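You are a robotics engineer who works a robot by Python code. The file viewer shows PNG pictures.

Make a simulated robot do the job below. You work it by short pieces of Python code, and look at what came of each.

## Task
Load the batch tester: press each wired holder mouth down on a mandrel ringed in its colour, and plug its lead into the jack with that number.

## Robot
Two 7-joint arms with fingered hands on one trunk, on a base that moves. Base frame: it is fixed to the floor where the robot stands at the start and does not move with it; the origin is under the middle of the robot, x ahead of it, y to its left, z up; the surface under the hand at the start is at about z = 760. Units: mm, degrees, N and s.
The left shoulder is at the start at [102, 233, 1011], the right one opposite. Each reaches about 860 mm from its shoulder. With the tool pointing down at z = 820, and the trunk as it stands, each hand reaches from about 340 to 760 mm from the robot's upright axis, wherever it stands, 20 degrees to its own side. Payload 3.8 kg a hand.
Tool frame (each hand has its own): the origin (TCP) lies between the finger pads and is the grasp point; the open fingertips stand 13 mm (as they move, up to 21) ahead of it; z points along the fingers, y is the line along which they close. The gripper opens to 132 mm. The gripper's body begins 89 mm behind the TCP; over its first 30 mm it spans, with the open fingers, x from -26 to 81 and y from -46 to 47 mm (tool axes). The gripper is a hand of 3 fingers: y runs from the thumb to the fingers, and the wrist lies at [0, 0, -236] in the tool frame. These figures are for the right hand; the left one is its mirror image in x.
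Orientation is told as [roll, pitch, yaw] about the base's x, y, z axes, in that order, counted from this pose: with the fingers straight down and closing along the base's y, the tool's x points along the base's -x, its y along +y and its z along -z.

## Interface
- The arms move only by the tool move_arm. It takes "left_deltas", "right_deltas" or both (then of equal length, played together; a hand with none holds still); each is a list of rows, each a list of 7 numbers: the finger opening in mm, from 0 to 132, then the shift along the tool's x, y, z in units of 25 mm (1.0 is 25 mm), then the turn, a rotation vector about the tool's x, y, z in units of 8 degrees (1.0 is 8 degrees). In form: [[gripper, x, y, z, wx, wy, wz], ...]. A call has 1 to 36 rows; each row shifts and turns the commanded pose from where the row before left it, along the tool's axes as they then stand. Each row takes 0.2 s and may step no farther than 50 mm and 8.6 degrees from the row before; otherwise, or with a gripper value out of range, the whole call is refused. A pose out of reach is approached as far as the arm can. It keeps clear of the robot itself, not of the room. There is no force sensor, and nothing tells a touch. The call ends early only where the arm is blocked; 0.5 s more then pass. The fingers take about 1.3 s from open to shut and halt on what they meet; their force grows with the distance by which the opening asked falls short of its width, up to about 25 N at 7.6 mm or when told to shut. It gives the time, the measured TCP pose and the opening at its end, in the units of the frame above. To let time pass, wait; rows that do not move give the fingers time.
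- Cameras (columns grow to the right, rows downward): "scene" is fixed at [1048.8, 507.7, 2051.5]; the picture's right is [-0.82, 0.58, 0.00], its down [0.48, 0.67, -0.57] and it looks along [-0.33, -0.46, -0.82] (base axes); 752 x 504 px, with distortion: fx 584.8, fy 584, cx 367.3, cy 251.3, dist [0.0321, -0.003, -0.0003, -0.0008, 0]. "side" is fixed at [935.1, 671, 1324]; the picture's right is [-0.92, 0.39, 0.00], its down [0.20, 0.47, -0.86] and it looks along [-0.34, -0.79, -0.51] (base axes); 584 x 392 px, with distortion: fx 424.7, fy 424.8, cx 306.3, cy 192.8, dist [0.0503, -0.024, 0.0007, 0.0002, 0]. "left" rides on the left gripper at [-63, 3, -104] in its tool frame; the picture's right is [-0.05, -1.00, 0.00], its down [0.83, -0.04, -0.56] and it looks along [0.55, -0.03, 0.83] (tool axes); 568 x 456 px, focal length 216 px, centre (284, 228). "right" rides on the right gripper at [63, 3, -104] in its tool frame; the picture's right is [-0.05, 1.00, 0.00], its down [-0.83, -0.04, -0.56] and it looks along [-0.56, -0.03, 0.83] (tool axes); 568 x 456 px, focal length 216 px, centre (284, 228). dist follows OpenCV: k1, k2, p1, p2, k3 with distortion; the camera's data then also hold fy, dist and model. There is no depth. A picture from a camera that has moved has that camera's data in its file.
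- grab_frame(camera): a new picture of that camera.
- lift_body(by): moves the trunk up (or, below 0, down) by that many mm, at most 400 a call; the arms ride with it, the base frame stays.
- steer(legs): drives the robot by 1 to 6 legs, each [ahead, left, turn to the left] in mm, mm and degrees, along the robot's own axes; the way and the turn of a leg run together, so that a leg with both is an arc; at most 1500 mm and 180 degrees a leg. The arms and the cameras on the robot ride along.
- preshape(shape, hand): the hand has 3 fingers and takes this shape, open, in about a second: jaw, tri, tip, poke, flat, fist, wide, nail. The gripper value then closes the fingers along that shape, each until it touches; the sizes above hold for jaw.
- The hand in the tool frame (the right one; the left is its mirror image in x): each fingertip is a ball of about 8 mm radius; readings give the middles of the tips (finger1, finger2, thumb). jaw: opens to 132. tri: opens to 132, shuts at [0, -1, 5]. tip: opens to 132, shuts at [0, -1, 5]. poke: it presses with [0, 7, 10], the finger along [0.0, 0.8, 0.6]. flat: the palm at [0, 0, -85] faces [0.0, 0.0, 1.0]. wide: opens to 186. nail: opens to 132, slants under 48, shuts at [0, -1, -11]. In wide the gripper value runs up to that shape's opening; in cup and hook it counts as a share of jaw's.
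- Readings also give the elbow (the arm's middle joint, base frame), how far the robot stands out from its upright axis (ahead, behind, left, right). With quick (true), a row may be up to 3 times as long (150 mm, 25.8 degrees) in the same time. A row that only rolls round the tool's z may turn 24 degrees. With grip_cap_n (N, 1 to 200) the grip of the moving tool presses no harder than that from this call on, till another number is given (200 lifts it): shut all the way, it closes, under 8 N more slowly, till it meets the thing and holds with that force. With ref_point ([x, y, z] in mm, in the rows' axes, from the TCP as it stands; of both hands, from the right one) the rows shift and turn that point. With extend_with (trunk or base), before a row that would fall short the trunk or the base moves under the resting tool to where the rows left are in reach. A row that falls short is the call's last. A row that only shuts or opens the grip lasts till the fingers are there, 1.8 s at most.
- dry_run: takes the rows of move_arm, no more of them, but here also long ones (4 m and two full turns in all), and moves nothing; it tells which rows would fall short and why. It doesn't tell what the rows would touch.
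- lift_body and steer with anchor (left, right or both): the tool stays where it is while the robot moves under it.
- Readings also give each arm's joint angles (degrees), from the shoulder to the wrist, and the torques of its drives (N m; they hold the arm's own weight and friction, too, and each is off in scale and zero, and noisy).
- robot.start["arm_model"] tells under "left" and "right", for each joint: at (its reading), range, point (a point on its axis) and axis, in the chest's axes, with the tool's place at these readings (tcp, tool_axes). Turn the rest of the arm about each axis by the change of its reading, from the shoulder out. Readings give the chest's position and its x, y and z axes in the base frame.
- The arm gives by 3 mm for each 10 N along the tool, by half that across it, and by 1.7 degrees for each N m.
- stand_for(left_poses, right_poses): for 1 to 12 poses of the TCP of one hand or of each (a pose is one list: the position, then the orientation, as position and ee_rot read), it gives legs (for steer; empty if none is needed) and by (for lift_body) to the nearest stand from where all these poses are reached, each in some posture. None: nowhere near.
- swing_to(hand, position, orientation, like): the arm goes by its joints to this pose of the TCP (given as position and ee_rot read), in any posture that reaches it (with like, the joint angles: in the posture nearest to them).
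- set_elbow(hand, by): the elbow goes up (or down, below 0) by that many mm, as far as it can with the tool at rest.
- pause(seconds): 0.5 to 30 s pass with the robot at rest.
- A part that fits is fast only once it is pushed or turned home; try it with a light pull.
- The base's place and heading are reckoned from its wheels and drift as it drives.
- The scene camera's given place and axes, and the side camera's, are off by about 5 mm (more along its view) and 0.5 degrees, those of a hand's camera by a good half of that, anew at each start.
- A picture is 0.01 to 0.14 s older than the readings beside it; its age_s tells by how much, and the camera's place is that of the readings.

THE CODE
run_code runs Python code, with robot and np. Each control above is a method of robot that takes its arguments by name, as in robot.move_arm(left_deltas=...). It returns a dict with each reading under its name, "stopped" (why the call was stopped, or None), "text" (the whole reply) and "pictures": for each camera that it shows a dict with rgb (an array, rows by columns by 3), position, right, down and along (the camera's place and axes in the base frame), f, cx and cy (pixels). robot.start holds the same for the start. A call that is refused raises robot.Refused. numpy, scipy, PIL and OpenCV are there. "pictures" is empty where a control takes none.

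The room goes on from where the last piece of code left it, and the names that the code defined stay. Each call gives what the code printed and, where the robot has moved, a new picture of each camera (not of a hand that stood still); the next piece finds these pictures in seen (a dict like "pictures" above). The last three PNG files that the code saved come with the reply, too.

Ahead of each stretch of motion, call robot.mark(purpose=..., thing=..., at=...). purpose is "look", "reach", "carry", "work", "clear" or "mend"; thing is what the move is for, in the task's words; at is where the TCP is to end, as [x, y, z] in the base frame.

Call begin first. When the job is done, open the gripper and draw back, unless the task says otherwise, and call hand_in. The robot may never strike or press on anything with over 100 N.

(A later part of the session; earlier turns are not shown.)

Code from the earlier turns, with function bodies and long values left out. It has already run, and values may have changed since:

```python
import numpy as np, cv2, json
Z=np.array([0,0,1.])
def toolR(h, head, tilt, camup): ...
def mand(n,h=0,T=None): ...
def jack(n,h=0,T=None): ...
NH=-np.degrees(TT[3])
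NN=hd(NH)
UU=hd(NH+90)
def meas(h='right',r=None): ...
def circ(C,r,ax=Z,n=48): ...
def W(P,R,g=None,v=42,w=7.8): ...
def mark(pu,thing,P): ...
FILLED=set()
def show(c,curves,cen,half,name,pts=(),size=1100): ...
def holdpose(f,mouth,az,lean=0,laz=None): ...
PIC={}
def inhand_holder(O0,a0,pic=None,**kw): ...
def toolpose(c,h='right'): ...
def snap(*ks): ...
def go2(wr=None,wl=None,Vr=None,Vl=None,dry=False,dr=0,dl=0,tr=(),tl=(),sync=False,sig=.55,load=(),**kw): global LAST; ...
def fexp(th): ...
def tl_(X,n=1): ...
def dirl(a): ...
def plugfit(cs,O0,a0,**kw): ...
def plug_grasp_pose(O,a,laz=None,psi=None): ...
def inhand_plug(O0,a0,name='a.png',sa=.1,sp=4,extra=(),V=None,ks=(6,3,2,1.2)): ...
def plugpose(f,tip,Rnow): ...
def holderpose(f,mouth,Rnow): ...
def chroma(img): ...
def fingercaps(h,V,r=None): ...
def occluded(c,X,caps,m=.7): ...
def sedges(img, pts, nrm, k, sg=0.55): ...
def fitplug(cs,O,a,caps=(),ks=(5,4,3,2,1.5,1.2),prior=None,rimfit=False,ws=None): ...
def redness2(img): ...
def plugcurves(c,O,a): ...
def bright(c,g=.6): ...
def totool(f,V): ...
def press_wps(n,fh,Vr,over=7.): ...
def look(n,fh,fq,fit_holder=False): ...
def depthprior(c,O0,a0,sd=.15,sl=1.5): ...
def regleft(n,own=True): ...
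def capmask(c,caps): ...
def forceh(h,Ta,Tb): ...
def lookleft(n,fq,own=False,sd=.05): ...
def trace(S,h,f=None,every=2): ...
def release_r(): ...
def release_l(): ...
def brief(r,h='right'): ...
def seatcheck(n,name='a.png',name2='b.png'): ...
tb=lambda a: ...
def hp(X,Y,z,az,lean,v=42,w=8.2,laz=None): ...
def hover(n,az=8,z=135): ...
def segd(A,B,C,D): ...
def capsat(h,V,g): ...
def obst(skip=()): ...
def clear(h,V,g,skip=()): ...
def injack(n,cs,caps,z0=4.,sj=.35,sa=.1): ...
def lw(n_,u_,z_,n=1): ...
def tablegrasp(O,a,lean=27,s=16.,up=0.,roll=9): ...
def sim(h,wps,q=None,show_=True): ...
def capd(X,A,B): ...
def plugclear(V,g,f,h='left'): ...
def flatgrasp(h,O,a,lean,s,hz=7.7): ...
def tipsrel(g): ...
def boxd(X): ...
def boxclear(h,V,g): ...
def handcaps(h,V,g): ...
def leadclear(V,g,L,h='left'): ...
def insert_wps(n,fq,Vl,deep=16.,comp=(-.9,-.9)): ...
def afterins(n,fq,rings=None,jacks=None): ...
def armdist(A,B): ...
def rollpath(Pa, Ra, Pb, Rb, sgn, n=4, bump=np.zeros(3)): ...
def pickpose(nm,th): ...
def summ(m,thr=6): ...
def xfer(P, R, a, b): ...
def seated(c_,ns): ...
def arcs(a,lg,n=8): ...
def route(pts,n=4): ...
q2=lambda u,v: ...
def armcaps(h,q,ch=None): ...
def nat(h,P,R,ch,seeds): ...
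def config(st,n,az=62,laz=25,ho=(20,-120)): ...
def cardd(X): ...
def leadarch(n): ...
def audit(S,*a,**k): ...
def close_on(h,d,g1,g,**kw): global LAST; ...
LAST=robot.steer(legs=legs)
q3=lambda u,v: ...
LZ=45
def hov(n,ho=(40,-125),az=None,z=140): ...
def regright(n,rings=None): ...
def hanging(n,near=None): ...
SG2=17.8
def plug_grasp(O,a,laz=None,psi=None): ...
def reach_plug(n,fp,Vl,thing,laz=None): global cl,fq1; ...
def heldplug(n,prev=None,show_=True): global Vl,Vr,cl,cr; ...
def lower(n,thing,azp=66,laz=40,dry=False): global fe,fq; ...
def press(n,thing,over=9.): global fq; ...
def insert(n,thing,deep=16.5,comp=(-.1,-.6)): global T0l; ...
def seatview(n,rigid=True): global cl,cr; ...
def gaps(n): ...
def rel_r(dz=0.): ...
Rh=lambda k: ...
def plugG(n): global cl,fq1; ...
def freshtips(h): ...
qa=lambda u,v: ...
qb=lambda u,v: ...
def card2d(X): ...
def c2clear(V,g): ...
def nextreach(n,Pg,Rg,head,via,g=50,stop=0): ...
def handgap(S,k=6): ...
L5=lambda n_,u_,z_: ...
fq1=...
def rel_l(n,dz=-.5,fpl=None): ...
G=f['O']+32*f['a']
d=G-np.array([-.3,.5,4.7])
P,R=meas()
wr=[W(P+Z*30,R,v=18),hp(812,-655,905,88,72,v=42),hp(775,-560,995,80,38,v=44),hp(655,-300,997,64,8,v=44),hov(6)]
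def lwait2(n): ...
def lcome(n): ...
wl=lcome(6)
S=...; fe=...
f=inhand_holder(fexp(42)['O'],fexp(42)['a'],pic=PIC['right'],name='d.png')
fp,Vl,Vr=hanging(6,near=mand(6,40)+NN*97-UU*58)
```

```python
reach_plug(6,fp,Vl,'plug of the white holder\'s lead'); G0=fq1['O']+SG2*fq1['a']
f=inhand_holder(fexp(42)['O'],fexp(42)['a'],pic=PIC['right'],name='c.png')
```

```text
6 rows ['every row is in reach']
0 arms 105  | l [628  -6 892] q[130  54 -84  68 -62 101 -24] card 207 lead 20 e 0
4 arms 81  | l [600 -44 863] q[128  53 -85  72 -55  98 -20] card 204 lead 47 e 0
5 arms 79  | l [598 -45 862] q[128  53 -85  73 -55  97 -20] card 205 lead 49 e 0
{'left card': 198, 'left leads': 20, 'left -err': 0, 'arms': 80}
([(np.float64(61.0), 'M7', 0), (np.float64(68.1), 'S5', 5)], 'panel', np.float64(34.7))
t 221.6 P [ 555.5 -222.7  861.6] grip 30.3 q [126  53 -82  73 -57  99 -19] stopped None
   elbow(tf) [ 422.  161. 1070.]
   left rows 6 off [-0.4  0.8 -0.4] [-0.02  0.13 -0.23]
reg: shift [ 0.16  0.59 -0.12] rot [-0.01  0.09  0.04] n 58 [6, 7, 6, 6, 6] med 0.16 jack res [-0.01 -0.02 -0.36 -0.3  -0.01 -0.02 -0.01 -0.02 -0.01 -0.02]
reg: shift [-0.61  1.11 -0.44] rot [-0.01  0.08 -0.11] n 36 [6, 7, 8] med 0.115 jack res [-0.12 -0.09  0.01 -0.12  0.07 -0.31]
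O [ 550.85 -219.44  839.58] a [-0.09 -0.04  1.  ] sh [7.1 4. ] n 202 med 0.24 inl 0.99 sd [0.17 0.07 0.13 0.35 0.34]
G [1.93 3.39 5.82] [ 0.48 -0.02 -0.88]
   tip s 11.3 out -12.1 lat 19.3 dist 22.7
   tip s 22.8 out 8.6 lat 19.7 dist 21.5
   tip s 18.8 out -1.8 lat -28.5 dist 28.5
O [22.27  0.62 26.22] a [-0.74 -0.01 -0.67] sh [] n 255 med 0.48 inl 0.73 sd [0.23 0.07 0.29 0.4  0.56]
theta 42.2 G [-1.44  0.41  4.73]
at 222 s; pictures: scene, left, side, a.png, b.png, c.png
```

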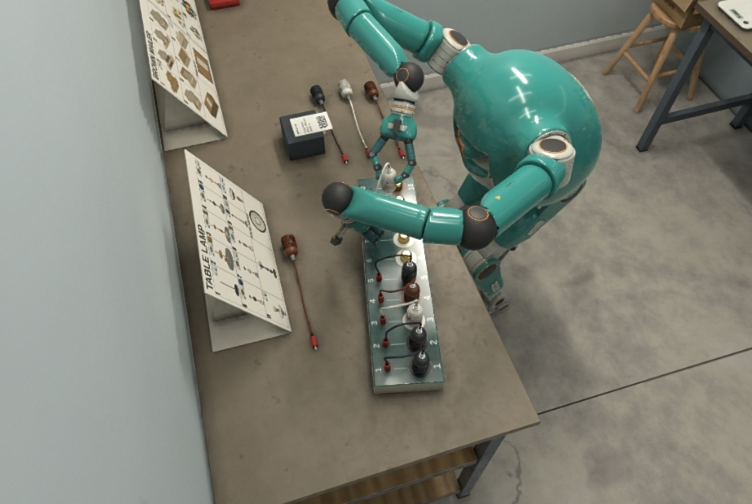

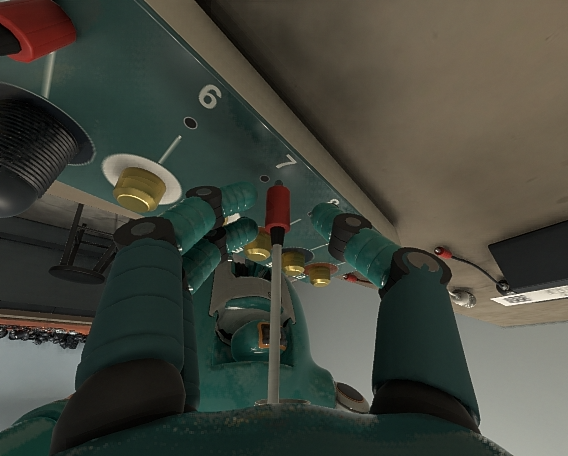

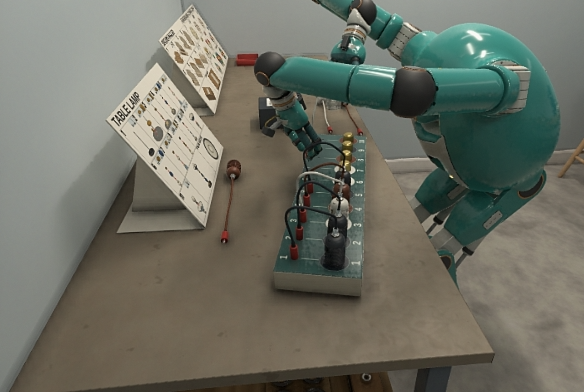

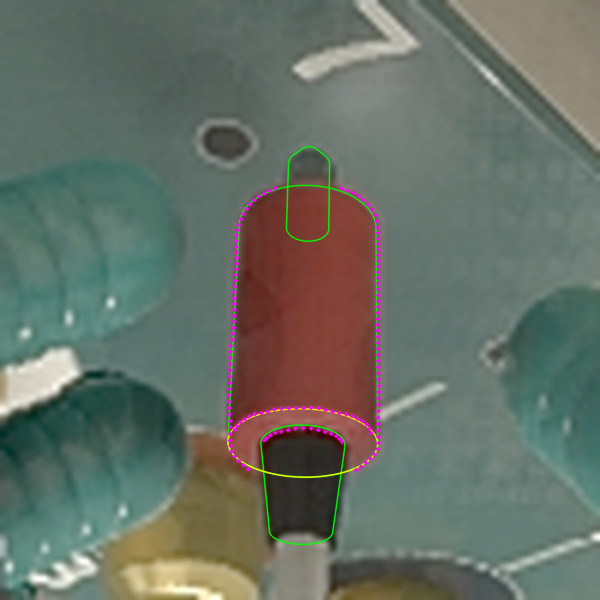

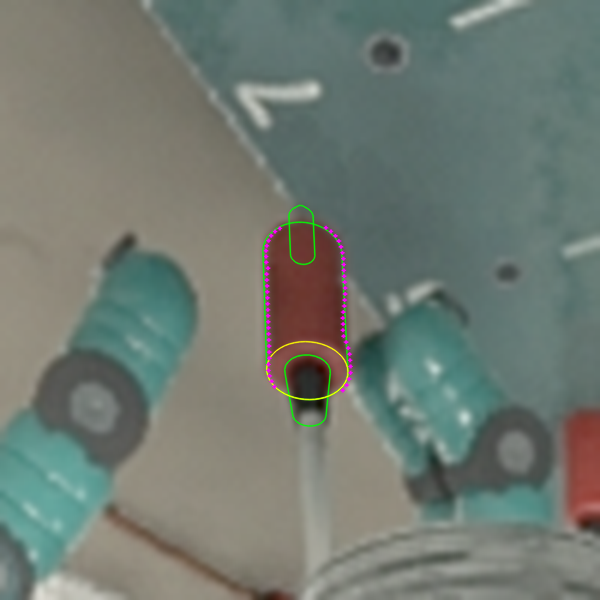

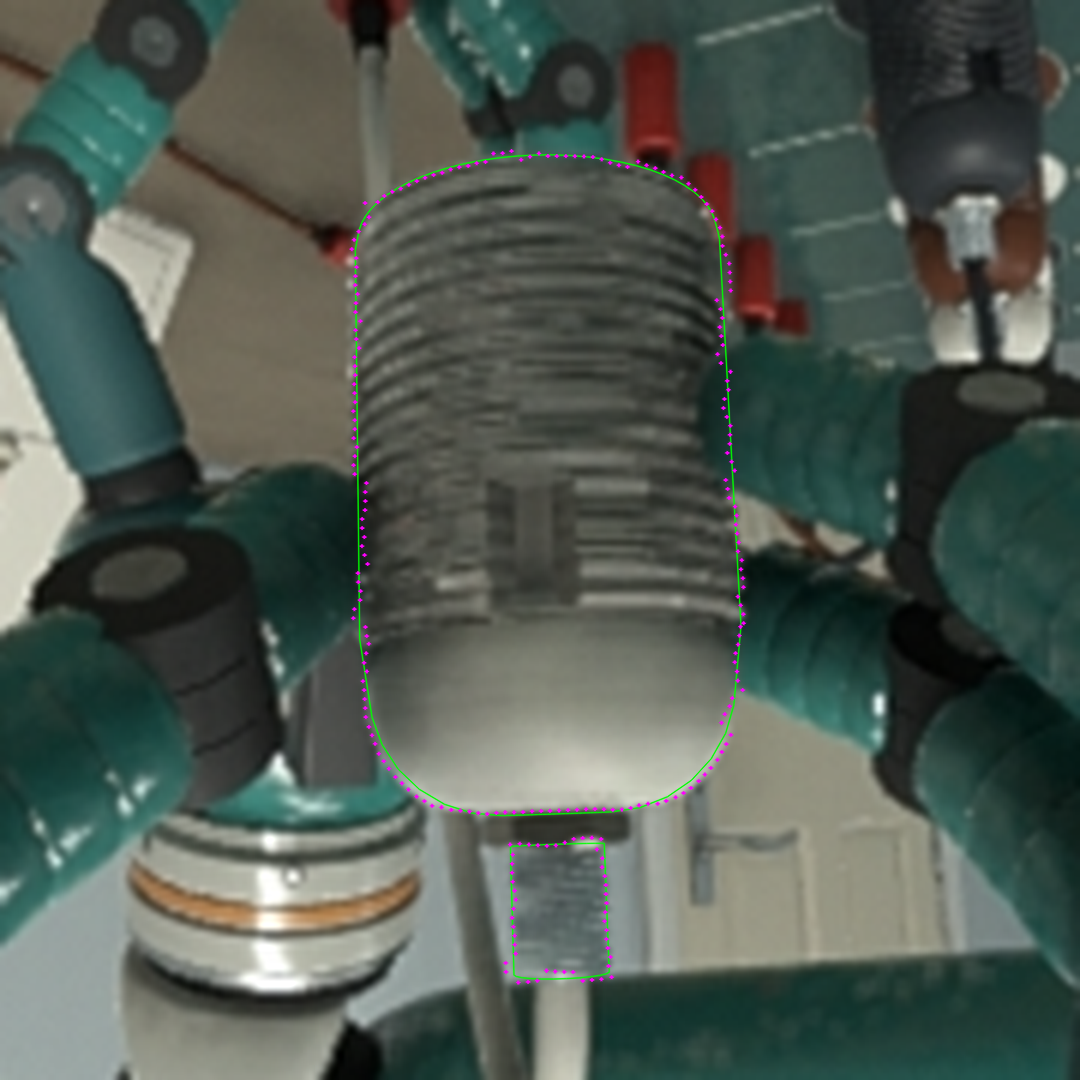

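```python
fe=dict(O=f['O'],a=f['a'])
G=plugG(6)
if np.linalg.norm(G-G0)<2.5:
    close_on('left',(G+G0)/2-np.array([0.3,.5,4.7]),22,0,grip_cap_n=200)
    snap(); LAST['left_fingertips']=freshtips('left').tolist(); print(LAST['left_fingertips']); fq=heldplug(6)
```

```text
reg: shift [ 0.15  0.6  -0.12] rot [-0.01  0.09  0.03] n 58 [6, 7, 6, 6, 6] med 0.165 jack res [-0.01 -0.02 -0.35 -0.29 -0.01 -0.02 -0.01 -0.02 -0.01 -0.02]
reg: shift [-0.61  1.1  -0.44] rot [-0.01  0.08 -0.12] n 36 [6, 7, 8] med 0.11 jack res [-0.11 -0.09  0.02 -0.12  0.07 -0.29]
O [ 550.84 -219.44  839.56] a [-0.09 -0.04  1.  ] sh [7.1 4. ] n 202 med 0.25 inl 1.0 sd [0.17 0.07 0.13 0.35 0.33]
G [1.94 3.39 5.84] [ 0.48 -0.02 -0.88]
t 223.4 P [ 552.8 -221.   862.6] grip 7.0 q [126  54 -82  74 -57  98 -19] stopped None
   elbow(tf) [ 420.  163. 1070.]
   [[-11.9, 8.4, 4.2], [12.3, 12.5, 4.5], [0.2, -8.8, 2.9]]
[[-11.8, 7.9, 5.3], [11.6, 12.1, 5.7], [0.2, -8.2, 3.0]]
reg: shift [ 0.3   0.87 -0.5 ] rot [-0.09  0.04 -0.07] n 50 [6, 7, 6, 6, 6] med 0.14 jack res [-0.02 -0.   -0.31 -0.28 -0.02 -0.   -0.02 -0.   -0.02 -0.  ]
reg: shift [-0.59  1.14 -0.52] rot [-0.01  0.1  -0.12] n 36 [6, 7, 8] med 0.125 jack res [-0.14 -0.08  0.07 -0.35  0.06 -0.2 ]
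O [ 544.1  -221.33  840.33] a [0.16 0.24 0.96] sh [7.1 4. ] n 91 med 0.15 inl 0.98 sd [0.28 0.29 0.19 0.87 0.41]
   tip s 16.2 out -12.9 lat 4.3 dist 13.6
   tip s 21.0 out 10.1 lat 7.6 dist 12.7
   tip s 17.7 out -1.6 lat -12.4 dist 12.5
tip-jack [ 15.22 -63.35  20.92] axis [ 0.83 16.21] tool G [1.15 3.87 6.22] a [ 0.19  0.19 -0.96] | mouth [  37.68 -123.37  141.15] [1.26 0.79]
at 224 s; pictures: scene, left, side, a.png, b.png
```

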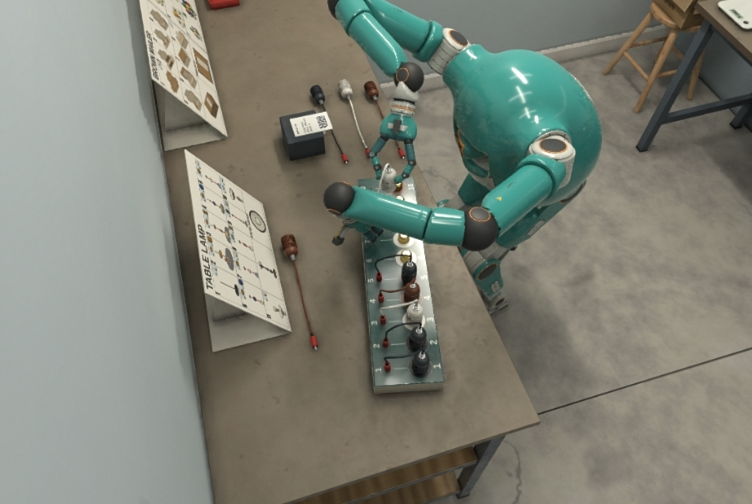

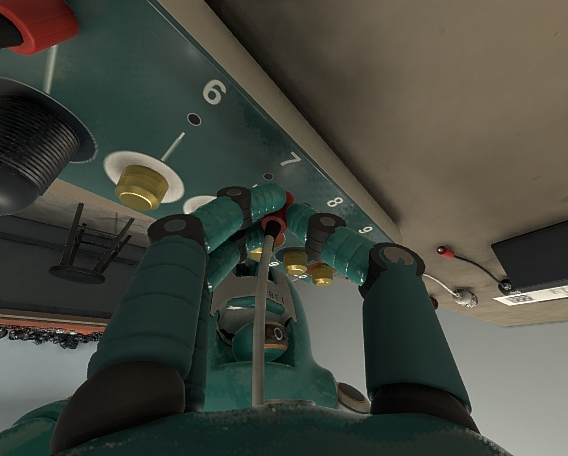

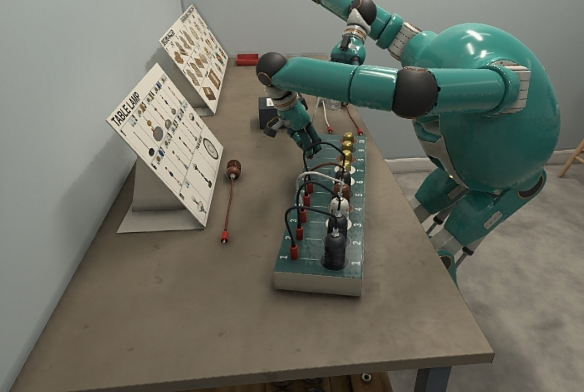

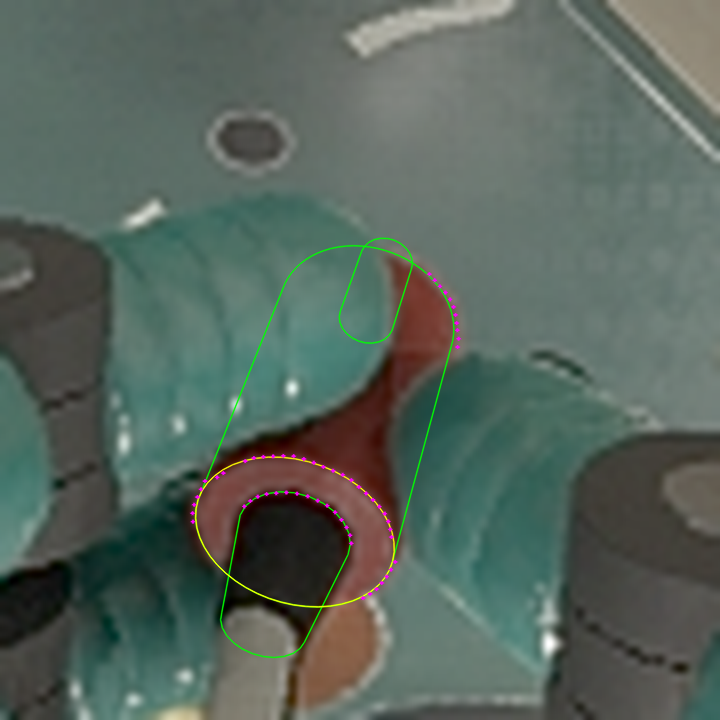

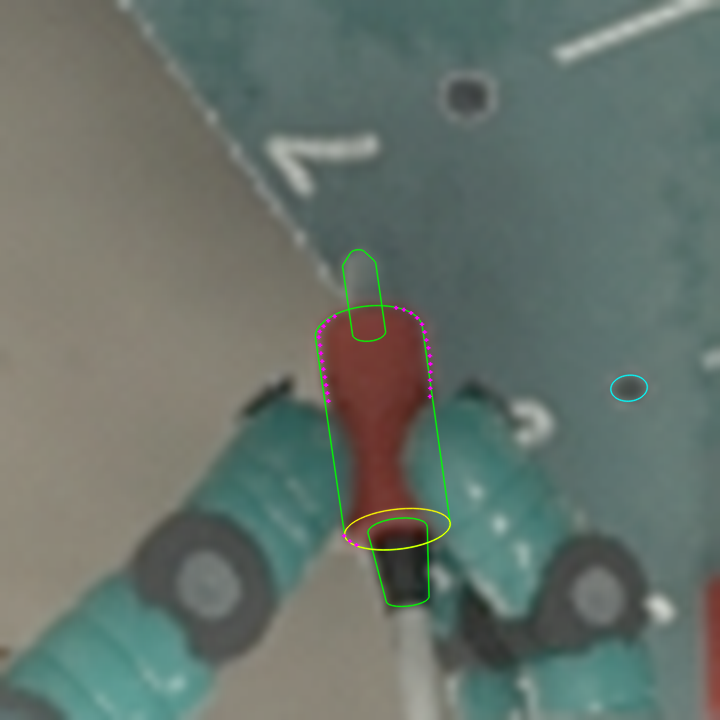

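```python
def lowercheck(n,azp=66,laz=40):
    PR_,RR_=holdpose(fe,mand(n,31),NH+azp); PL_,RL_=plugpose(fq,jack(n,6),toolR('left',NH+180+laz,16,False))
    gap=lambda dr_,dl_:round(min(segd(A,B,C,D)-r1-r2 for A,B,r1 in capsat('right',(PR_-Z*dr_,RR_),32) for C,D,r2 in capsat('left',(PL_-Z*dl_,RL_),6)),1)
    print('hand gaps',gap(0,0),gap(31,2),gap(31,16))
lowercheck(6); lower(6,'x',dry=True)
```

```text
hand gaps 19.2 23.1 20.2
([(np.float64(20.3), 'H5', 4), (np.float64(26.4), 'M7', 9)], 'panel', np.float64(13.1)) ([(np.float64(13.0), 'S5', 5), (np.float64(14.8), 'P5', 5)], 'panel', np.float64(5.3))
10 rows ['every row is in reach']
0 arms 72  | r [524 -90 947] q[ 148   59  -83  129 -105   57  160] card 360 lead 158 e 0 | l [594 -41 862] q[126  54 -83  74 -57  99 -19] card 209 lead 48 e 0
4 arms 29  | r [515  -8 893] q[ 140   39  -82  120 -120   66  171] card 342 lead 75 e 0 | l [591  -6 859] q[130  55 -88  79 -64 100 -20] card 218 lead 25 e 0
8 arms 15  | r [515  31 844] q[ 129   29  -78  114 -130   73  169] card 322 lead 37 e 0 | l [590  12 850] q[132  56 -92  82 -67  99 -20] card 217 lead 11 e 0
9 arms 14  | r [515  32 841] q[ 127   29  -77  114 -131   74  168] card 321 lead 35 e 0 | l [590  12 849] q[132  56 -92  82 -67  98 -20] card 216 lead 11 e 0
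{'right card': 321, 'right leads': 36, 'right -err': 0, 'left card': 209, 'left leads': 11, 'left -err': 0, 'arms': 15}
at 224 s; pictures: scene, side
```

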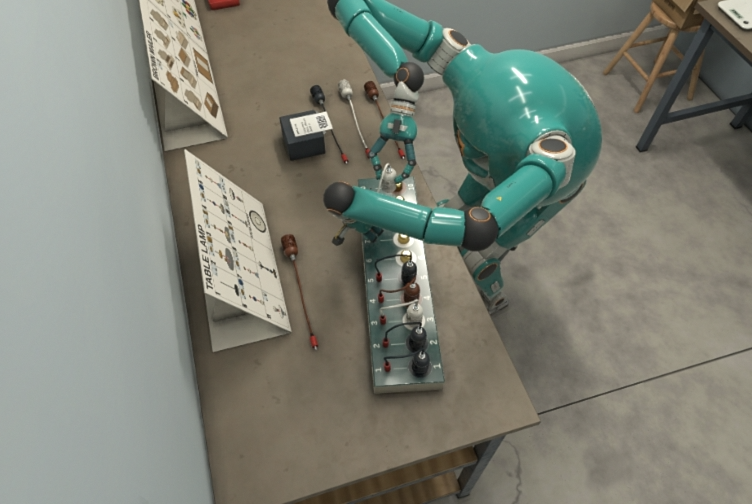

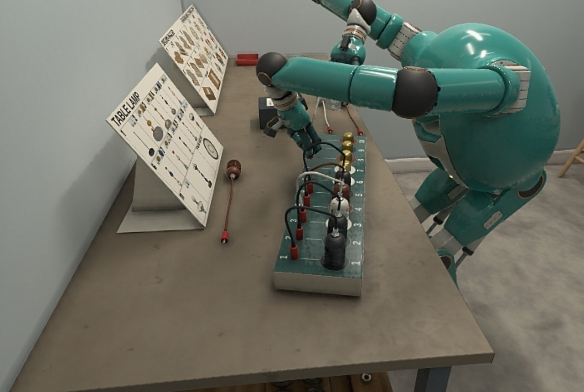

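```python
lowercheck(6,70); lower(6,'white wired holder to mandrel 6, its plug to jack 6',azp=70)
```

```text
hand gaps 17.7 22.0 18.8
([(np.float64(22.5), 'H5', 4), (np.float64(28.6), 'M7', 9)], 'panel', np.float64(13.1)) ([(np.float64(13.0), 'S5', 5), (np.float64(14.8), 'P5', 5)], 'panel', np.float64(5.3))
10 rows ['every row is in reach']
0 arms 72  | r [524 -90 947] q[ 148   59  -83  129 -105   57  160] card 360 lead 158 e 0 | l [594 -41 862] q[126  54 -83  74 -57  99 -19] card 209 lead 48 e 0
4 arms 28  | r [515  -8 893] q[ 139   41  -82  120 -119   63  167] card 341 lead 76 e 0 | l [591  -6 859] q[130  55 -88  79 -64 100 -20] card 218 lead 25 e 0
8 arms 13  | r [515  31 844] q[ 129   31  -79  114 -129   68  166] card 321 lead 38 e 0 | l [590  12 850] q[132  56 -92  82 -67  99 -20] card 217 lead 11 e 0
9 arms 12  | r [515  32 841] q[ 128   31  -78  114 -130   69  165] card 320 lead 37 e 0 | l [590  12 849] q[132  56 -92  82 -67  98 -20] card 216 lead 11 e 0
{'right card': 320, 'right leads': 37, 'right -err': 0, 'left card': 209, 'left leads': 11, 'left -err': 0, 'arms': 13}
t 226.7 P [ 499.  -127.2  874.8] grip 31.5 q [ 122   29  -73  114 -133   74  161] stopped None
   elbow(tf) [ 550. -385. 1022.]
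   right rows 10 off [ 1.6  1.  -0. ] [ 0.21 -0.51 -0.37]
t 226.7 P [ 565.6 -166.3  847.1] grip 6.9 q [130  56 -90  82 -68  99 -20] stopped None
   elbow(tf) [ 409.  173. 1090.]
   left rows 10 off [-0.9  0.4 -1.4] [ 0.04 -0.04  0.12]
[[13.0, 22.8, 5.0], [-11.8, 23.6, 4.6], [-0.2, -21.7, 2.8]] [[-12.6, 6.7, 4.1], [12.3, 12.5, 4.5], [-0.1, -7.6, 2.0]]
O [21.19  0.69 27.12] a [-0.72  0.02 -0.69] sh [] n 255 med 0.52 inl 0.63 sd [0.26 0.08 0.3  0.43 0.61]
theta 43.8 G [-1.88  1.21  4.96]
reg: shift [-0.23  1.45 -0.48] rot [ 0.02  0.01 -0.04] n 58 [] med 0.085 jack res []
reg: shift [-1.15  1.36  0.58] rot [ 0.01 -0.04 -0.1 ] n 28 [6, 7] med 0.1 jack res [-0.19 -0.23 -0.05 -0.42]
O [ 561.2  -161.75  825.8 ] a [0.03 0.03 1.  ] sh [7.1 4. ] n 97 med 0.15 inl 1.0 sd [0.21 0.1  0.09 0.42 0.35]
   tip s 17.1 out -13.8 lat 2.9 dist 14.1
   tip s 21.8 out 10.9 lat 7.8 dist 13.4
   tip s 18.2 out -1.8 lat -12.0 dist 12.1
tip-jack [-0.34 -0.91  5.98] axis [0.75 2.19] tool G [1.05 3.87 5.86] a [ 0.16  0.2  -0.97] | mouth [ 2.53  3.52 30.97] [-2.11 -1.47]
at 227 s; pictures: scene, right, left, side, c.png, a.png, b.png
```

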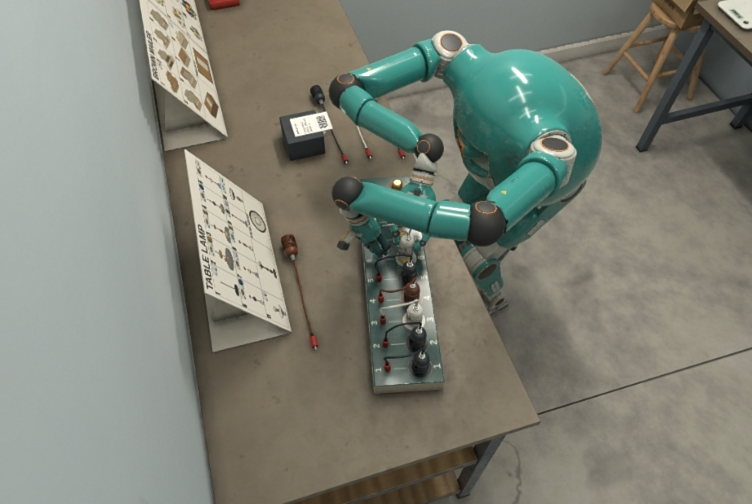

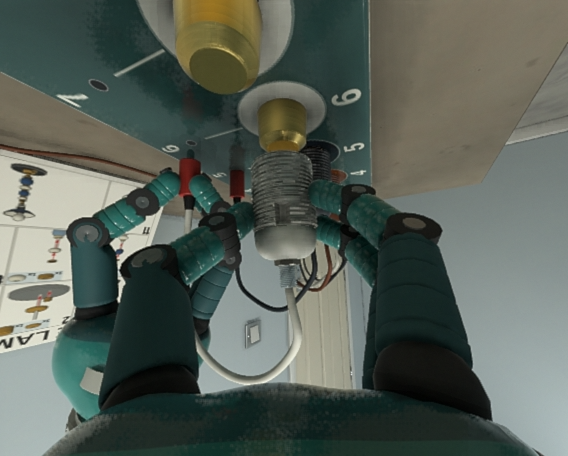

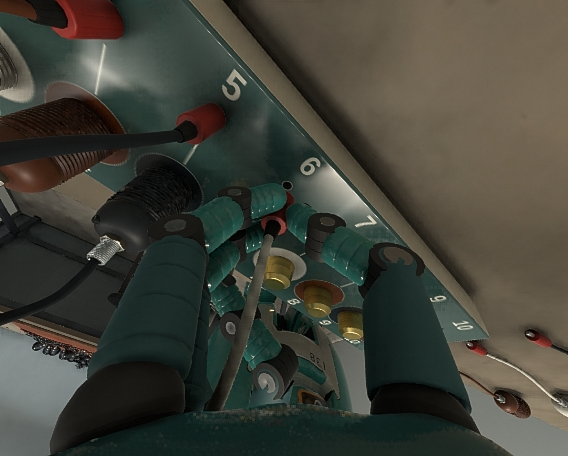

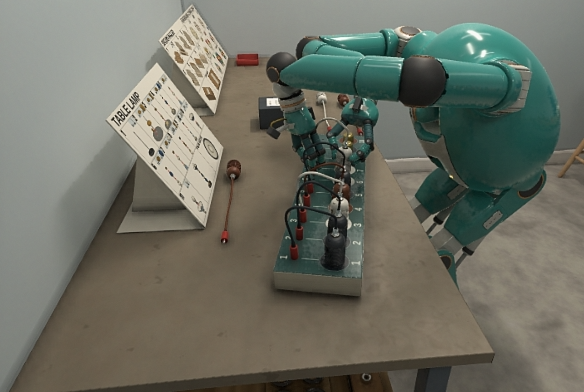

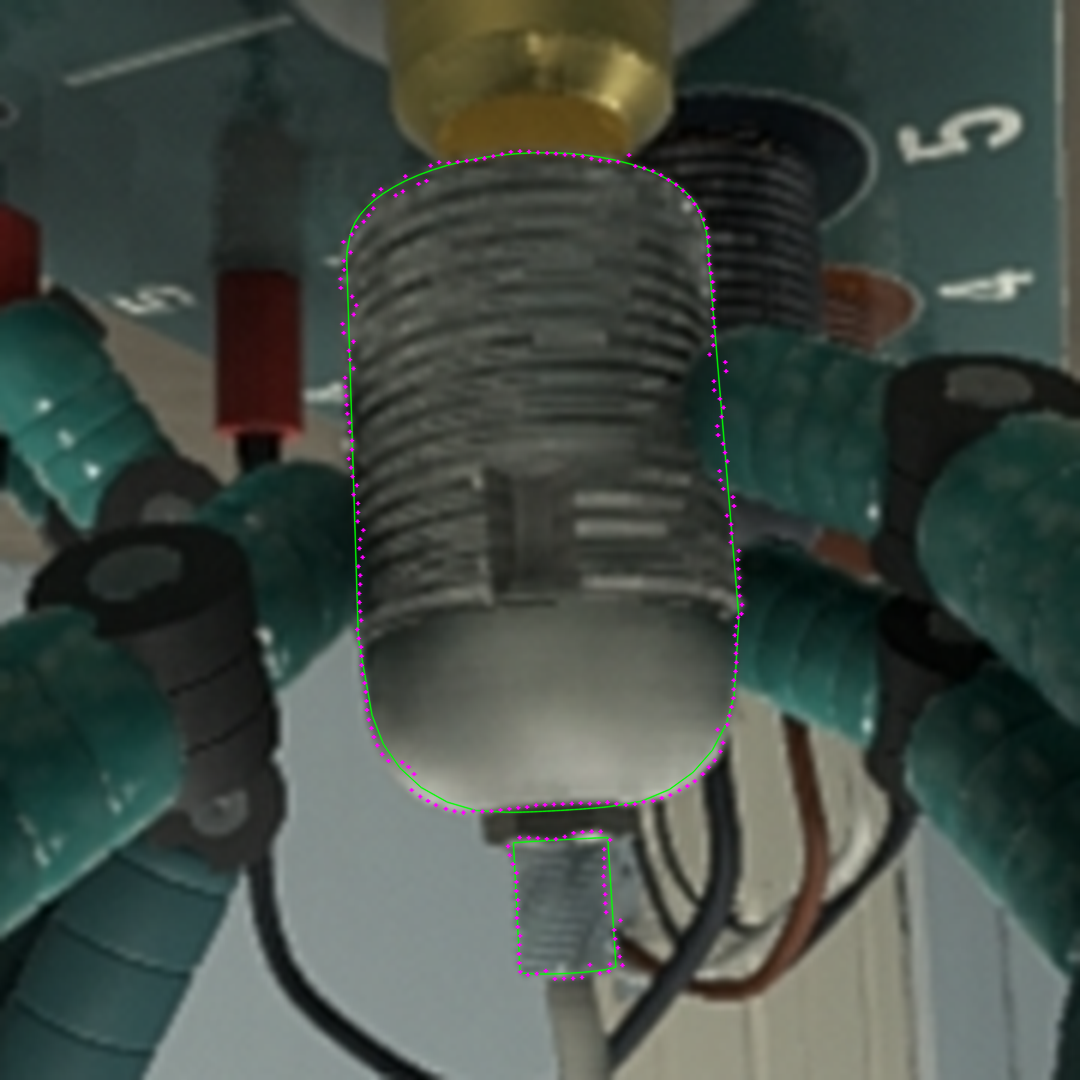

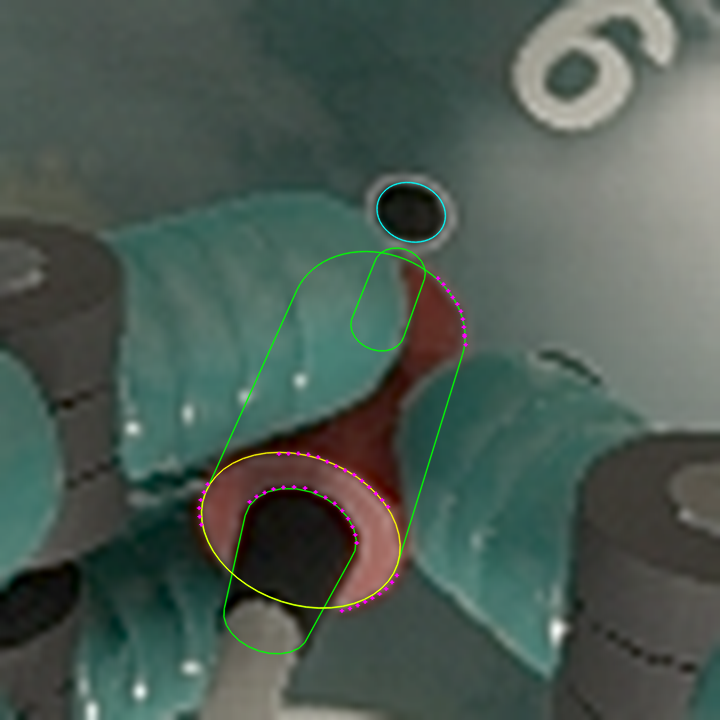

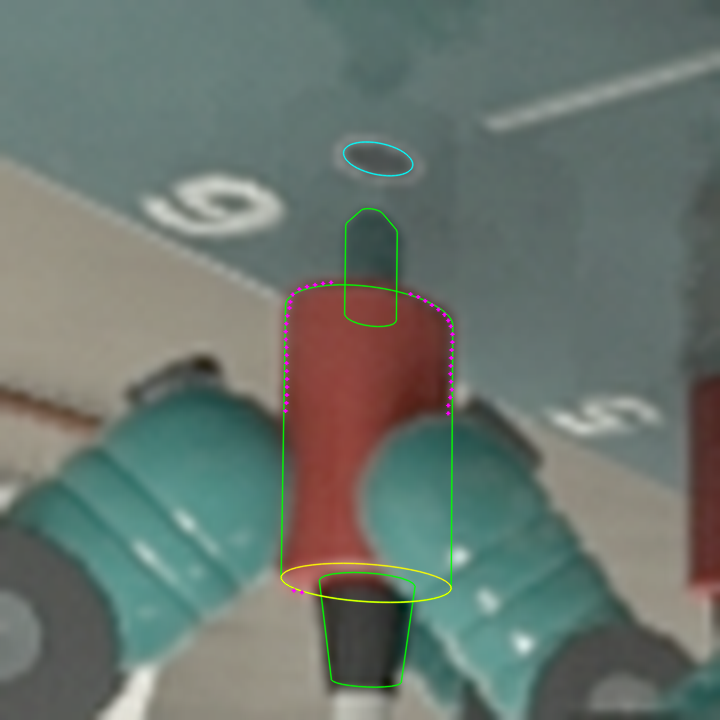

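```python
wr=press_wps(6,fe,Vr,over=9.); S=go2(wr,None,Vr,None,dry=True); audit(S,every=0)
if S['ok']: press(6,'white wired holder onto mandrel 6')
```

```text
9 rows ['every row is in reach']
{'right card': 310, 'right leads': 36, 'right -err': 0, 'arms': 12}
t 229.0 P [ 496.4 -130.   844.5] grip 32.0 q [ 116   28  -71  114 -136   74  159] stopped None
   elbow(tf) [ 550. -385.  986.]
   right rows 9 off [-0.2 -1.2  9.5] [ 0.39 -0.22  0.06]
t 229.0 P [ 566. -166.  845.] grip 6.4 q [131  56 -90  84 -70  99 -18] stopped None
   elbow(tf) [ 407.  170. 1096.]
   left rows 9 off [ 0.6  0.5 -0.1] [-0.29 -0.13 -0.04]
force [ -1.44  -1.45 -14.11] [[13.0, 22.8, 5.0], [-11.8, 23.6, 4.6], [-0.2, -21.7, 2.8]] [[-12.6, 6.7, 4.1], [12.3, 12.5, 4.5], [-0.1, -7.6, 2.0]]
reg: shift [-0.22  1.25 -1.07] rot [-0.08  0.01 -0.04] n 59 [] med 0.075 jack res []
reg: shift [-1.01  1.55 -0.14] rot [-0.01 -0.01 -0.05] n 11 [6, 7] med 0.145 jack res [-0.09 -0.4  -0.02 -0.69]
O [ 560.75 -160.62  824.57] a [0.01 0.01 1.  ] sh [7.1 4. ] n 88 med 0.14 inl 1.0 sd [0.23 0.11 0.09 0.45 0.36]
   tip s 17.1 out -13.7 lat 2.8 dist 14.0
   tip s 21.5 out 11.0 lat 7.8 dist 13.5
   tip s 18.1 out -1.7 lat -12.0 dist 12.1
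tip-jack [-1.25  0.11  4.74] axis [0.44 0.65] tool G [1.04 3.96 5.67] a [ 0.14  0.2  -0.97] | mouth [-0.3   0.19 -0.57] [-0.03 -0.49]
holder mouth above panel [-0.09 -0.22  0.32] [-0.89 -0.75] 188 0.51
at 231 s; pictures: scene, right, side, a.png, b.png, c.png
```

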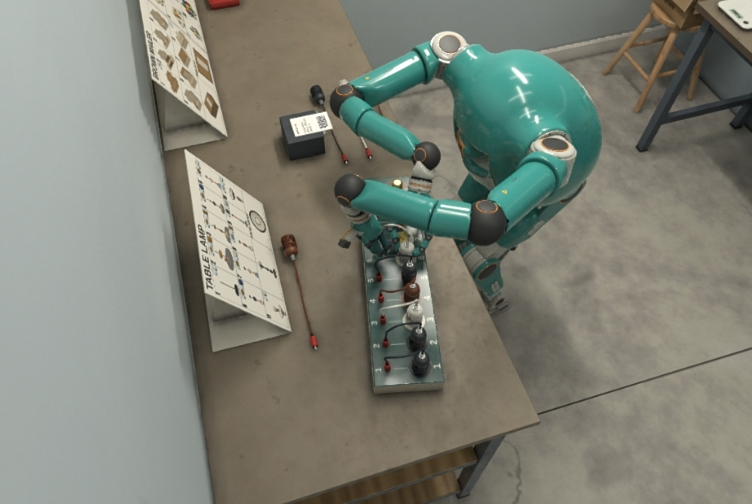

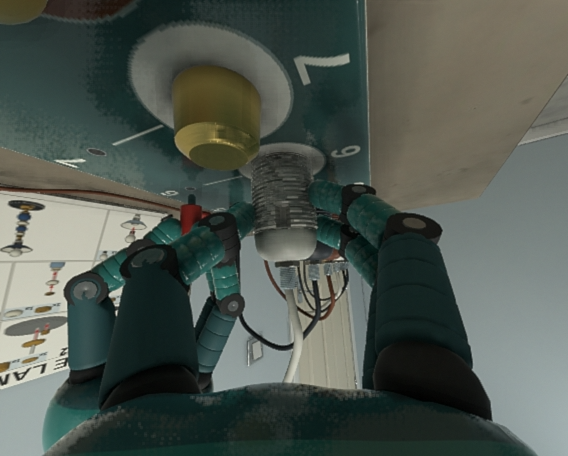

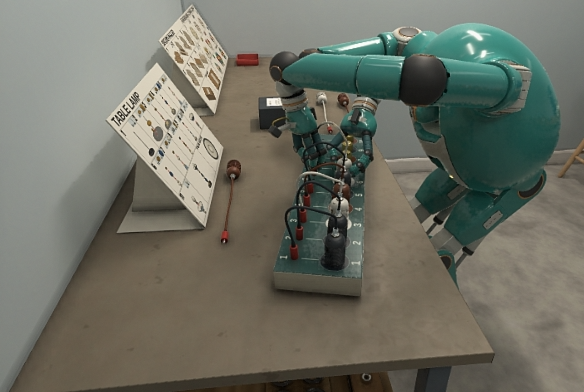

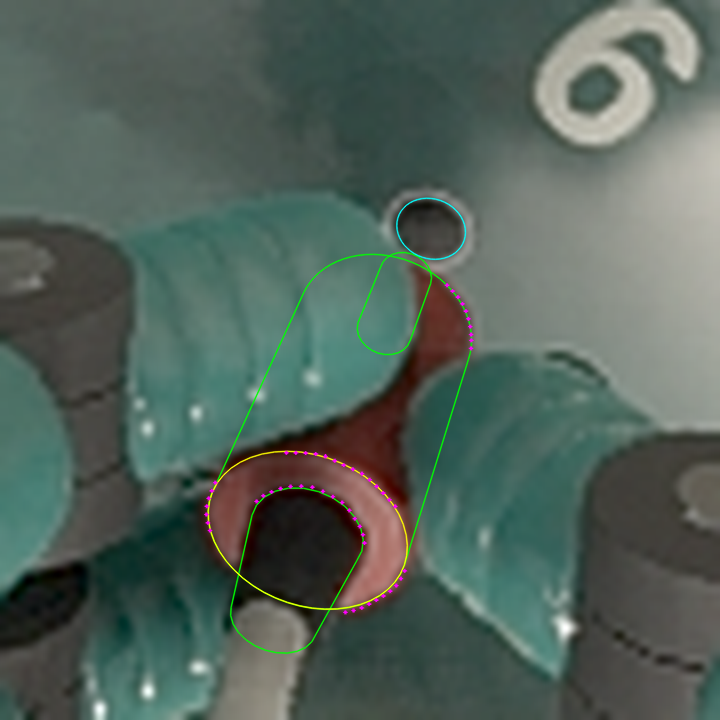

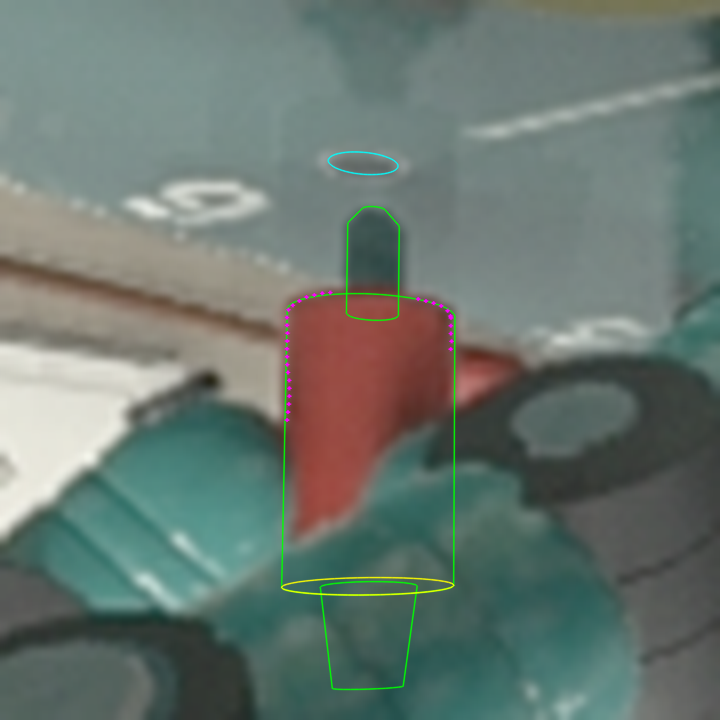

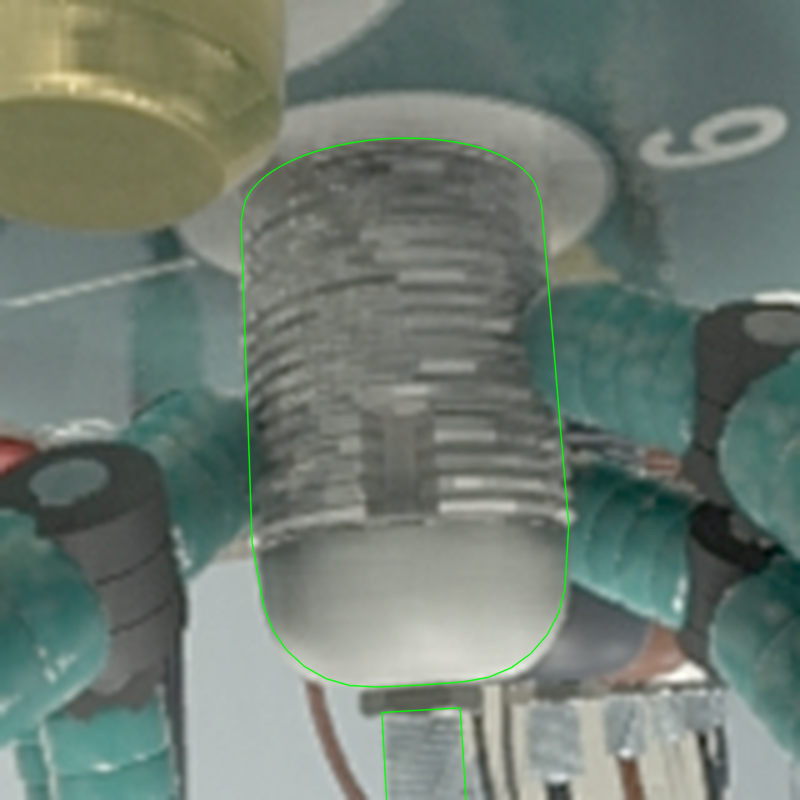

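```python
FILLED.add(6)
wl=insert_wps(6,fq,Vl,16.5,(-.3,-.5)); S=go2(None,wl,None,Vl,dry=True); audit(S,every=0); print(clear('left',S['left'][-1][:2],5,(6,)))
if S['ok']: r6=insert(6,'plug into jack 6',comp=(-.3,-.5))
```

```text
8 rows ['every row is in reach']
{'left card': 209, 'left leads': 14, 'left -err': 0, 'arms': 10}
([(np.float64(16.9), 'P5', 5), (np.float64(19.6), 'P5', 6)], 'panel', np.float64(-0.9))
t 233.9 P [ 564.7 -172.8  833.1] grip 4.1 q [130  56 -90  85 -71  97 -17] stopped None
   elbow(tf) [ 413.  169. 1086.]
   left rows 8 off [-1.3 -5.5  9.3] [ 0.28 -0.29 -0.26]
force [  3.22   4.52 -20.05] [[-11.6, -1.9, -0.5], [12.3, 12.5, 4.5], [0.8, -1.4, 0.0]]
reg: shift [-1.3   1.98 -1.82] rot [-0.02  0.01  0.03] n 66 [] med 0.07 jack res []
rigid tip [ 1.05 -5.2  -7.  ] [ 0.   -0.35]
reg: shift [-1.14  1.43 -0.09] rot [ 0.01 -0.05 -0.03] n 11 [7] med 0.07 jack res [-0.03 -0.74]
O [ 561.42 -161.76  817.72] a [-0.01 -0.06  1.  ] sh [7.1 4. ] n 18 med 0.31 inl 0.67 sd [0.26 0.26 0.16 0.8  0.73]
  front [-0.01 -0.43  7.89] rim [ 0.63 -1.8  33.05] axis [ 1.46 -3.12]
at 234 s; pictures: scene, left, side, a.png, b.png
```

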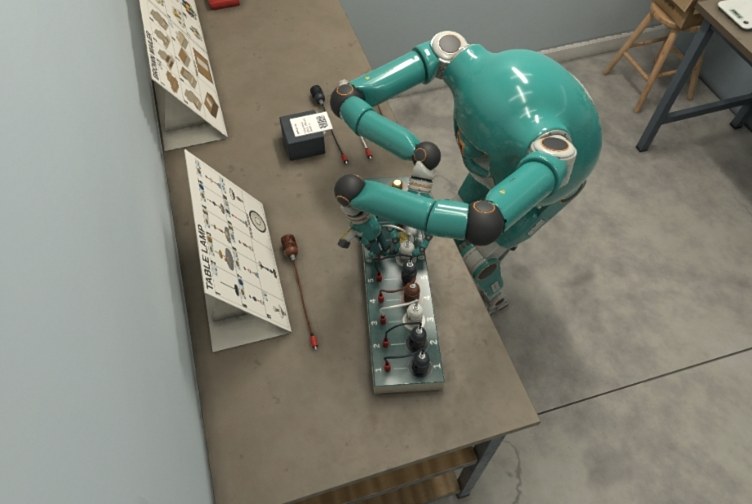

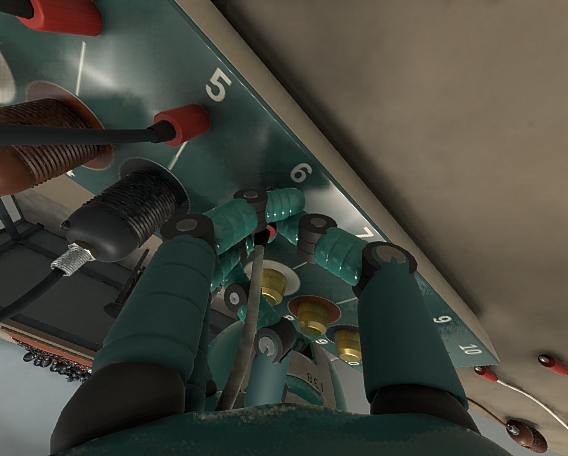

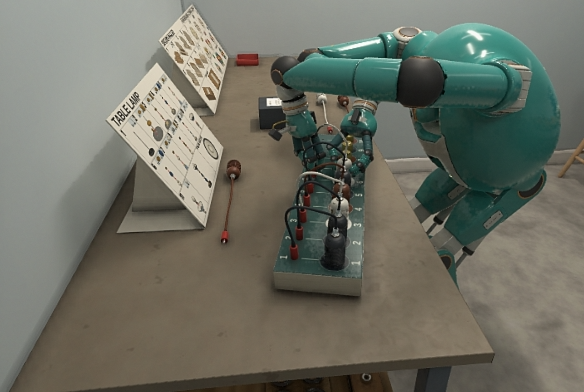

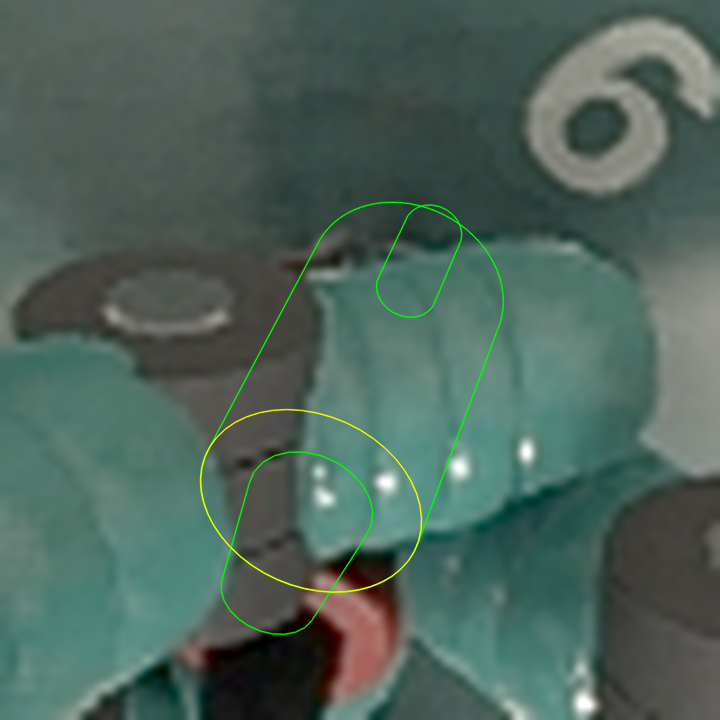

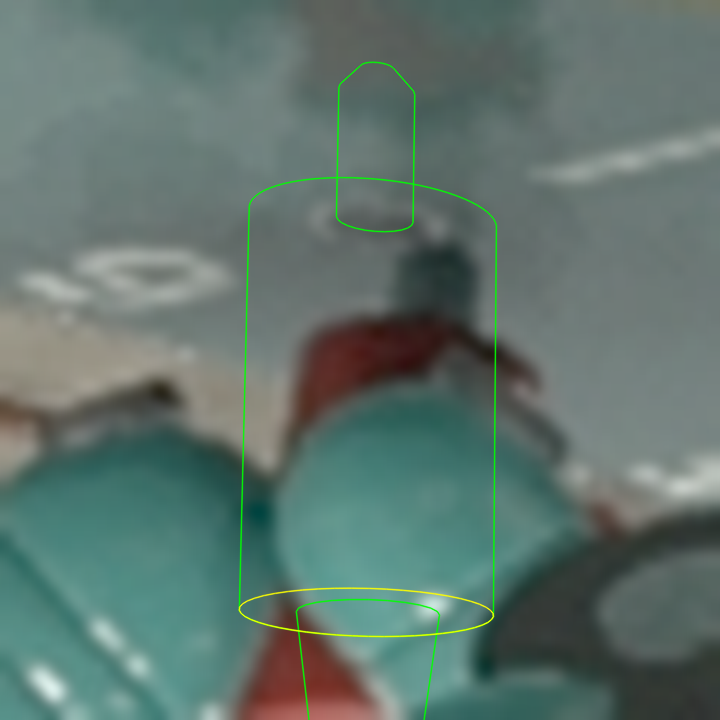

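```python
snap(); cl=regleft(6,False); Vl=toolpose(cl,'left'); cr=regright(6); Vr=toolpose(cr)
print(LAST['left_fingertips'],freshtips('left'))
bl=show(bright(cl,.6),[],jack(6,22),45,'a.png',size=1080); br=show(bright(cr,.6),[(circ(jack(6),3),(0,255,255))],jack(6,20),38,'b.png',size=1080); print(bl,br)
```

```text
reg: shift [-1.29  1.96 -1.81] rot [-0.02  0.01  0.03] n 66 [] med 0.07 jack res []
reg: shift [-1.25  1.56 -0.1 ] rot [ 0.02 -0.   -0.05] n 11 [7] med 0.11 jack res [-0.06 -0.62]
[[-11.6, -1.9, -0.5], [12.3, 12.5, 4.5], [0.8, -1.4, 0.0]] [[-15.1   1.2   8.6]
 [  8.3  15.   14.8]
 [ -3.9   1.3   9.1]]
((222, 168), 12) ((151, 175), 14)
at 234 s; pictures: scene, side, a.png, b.png
```

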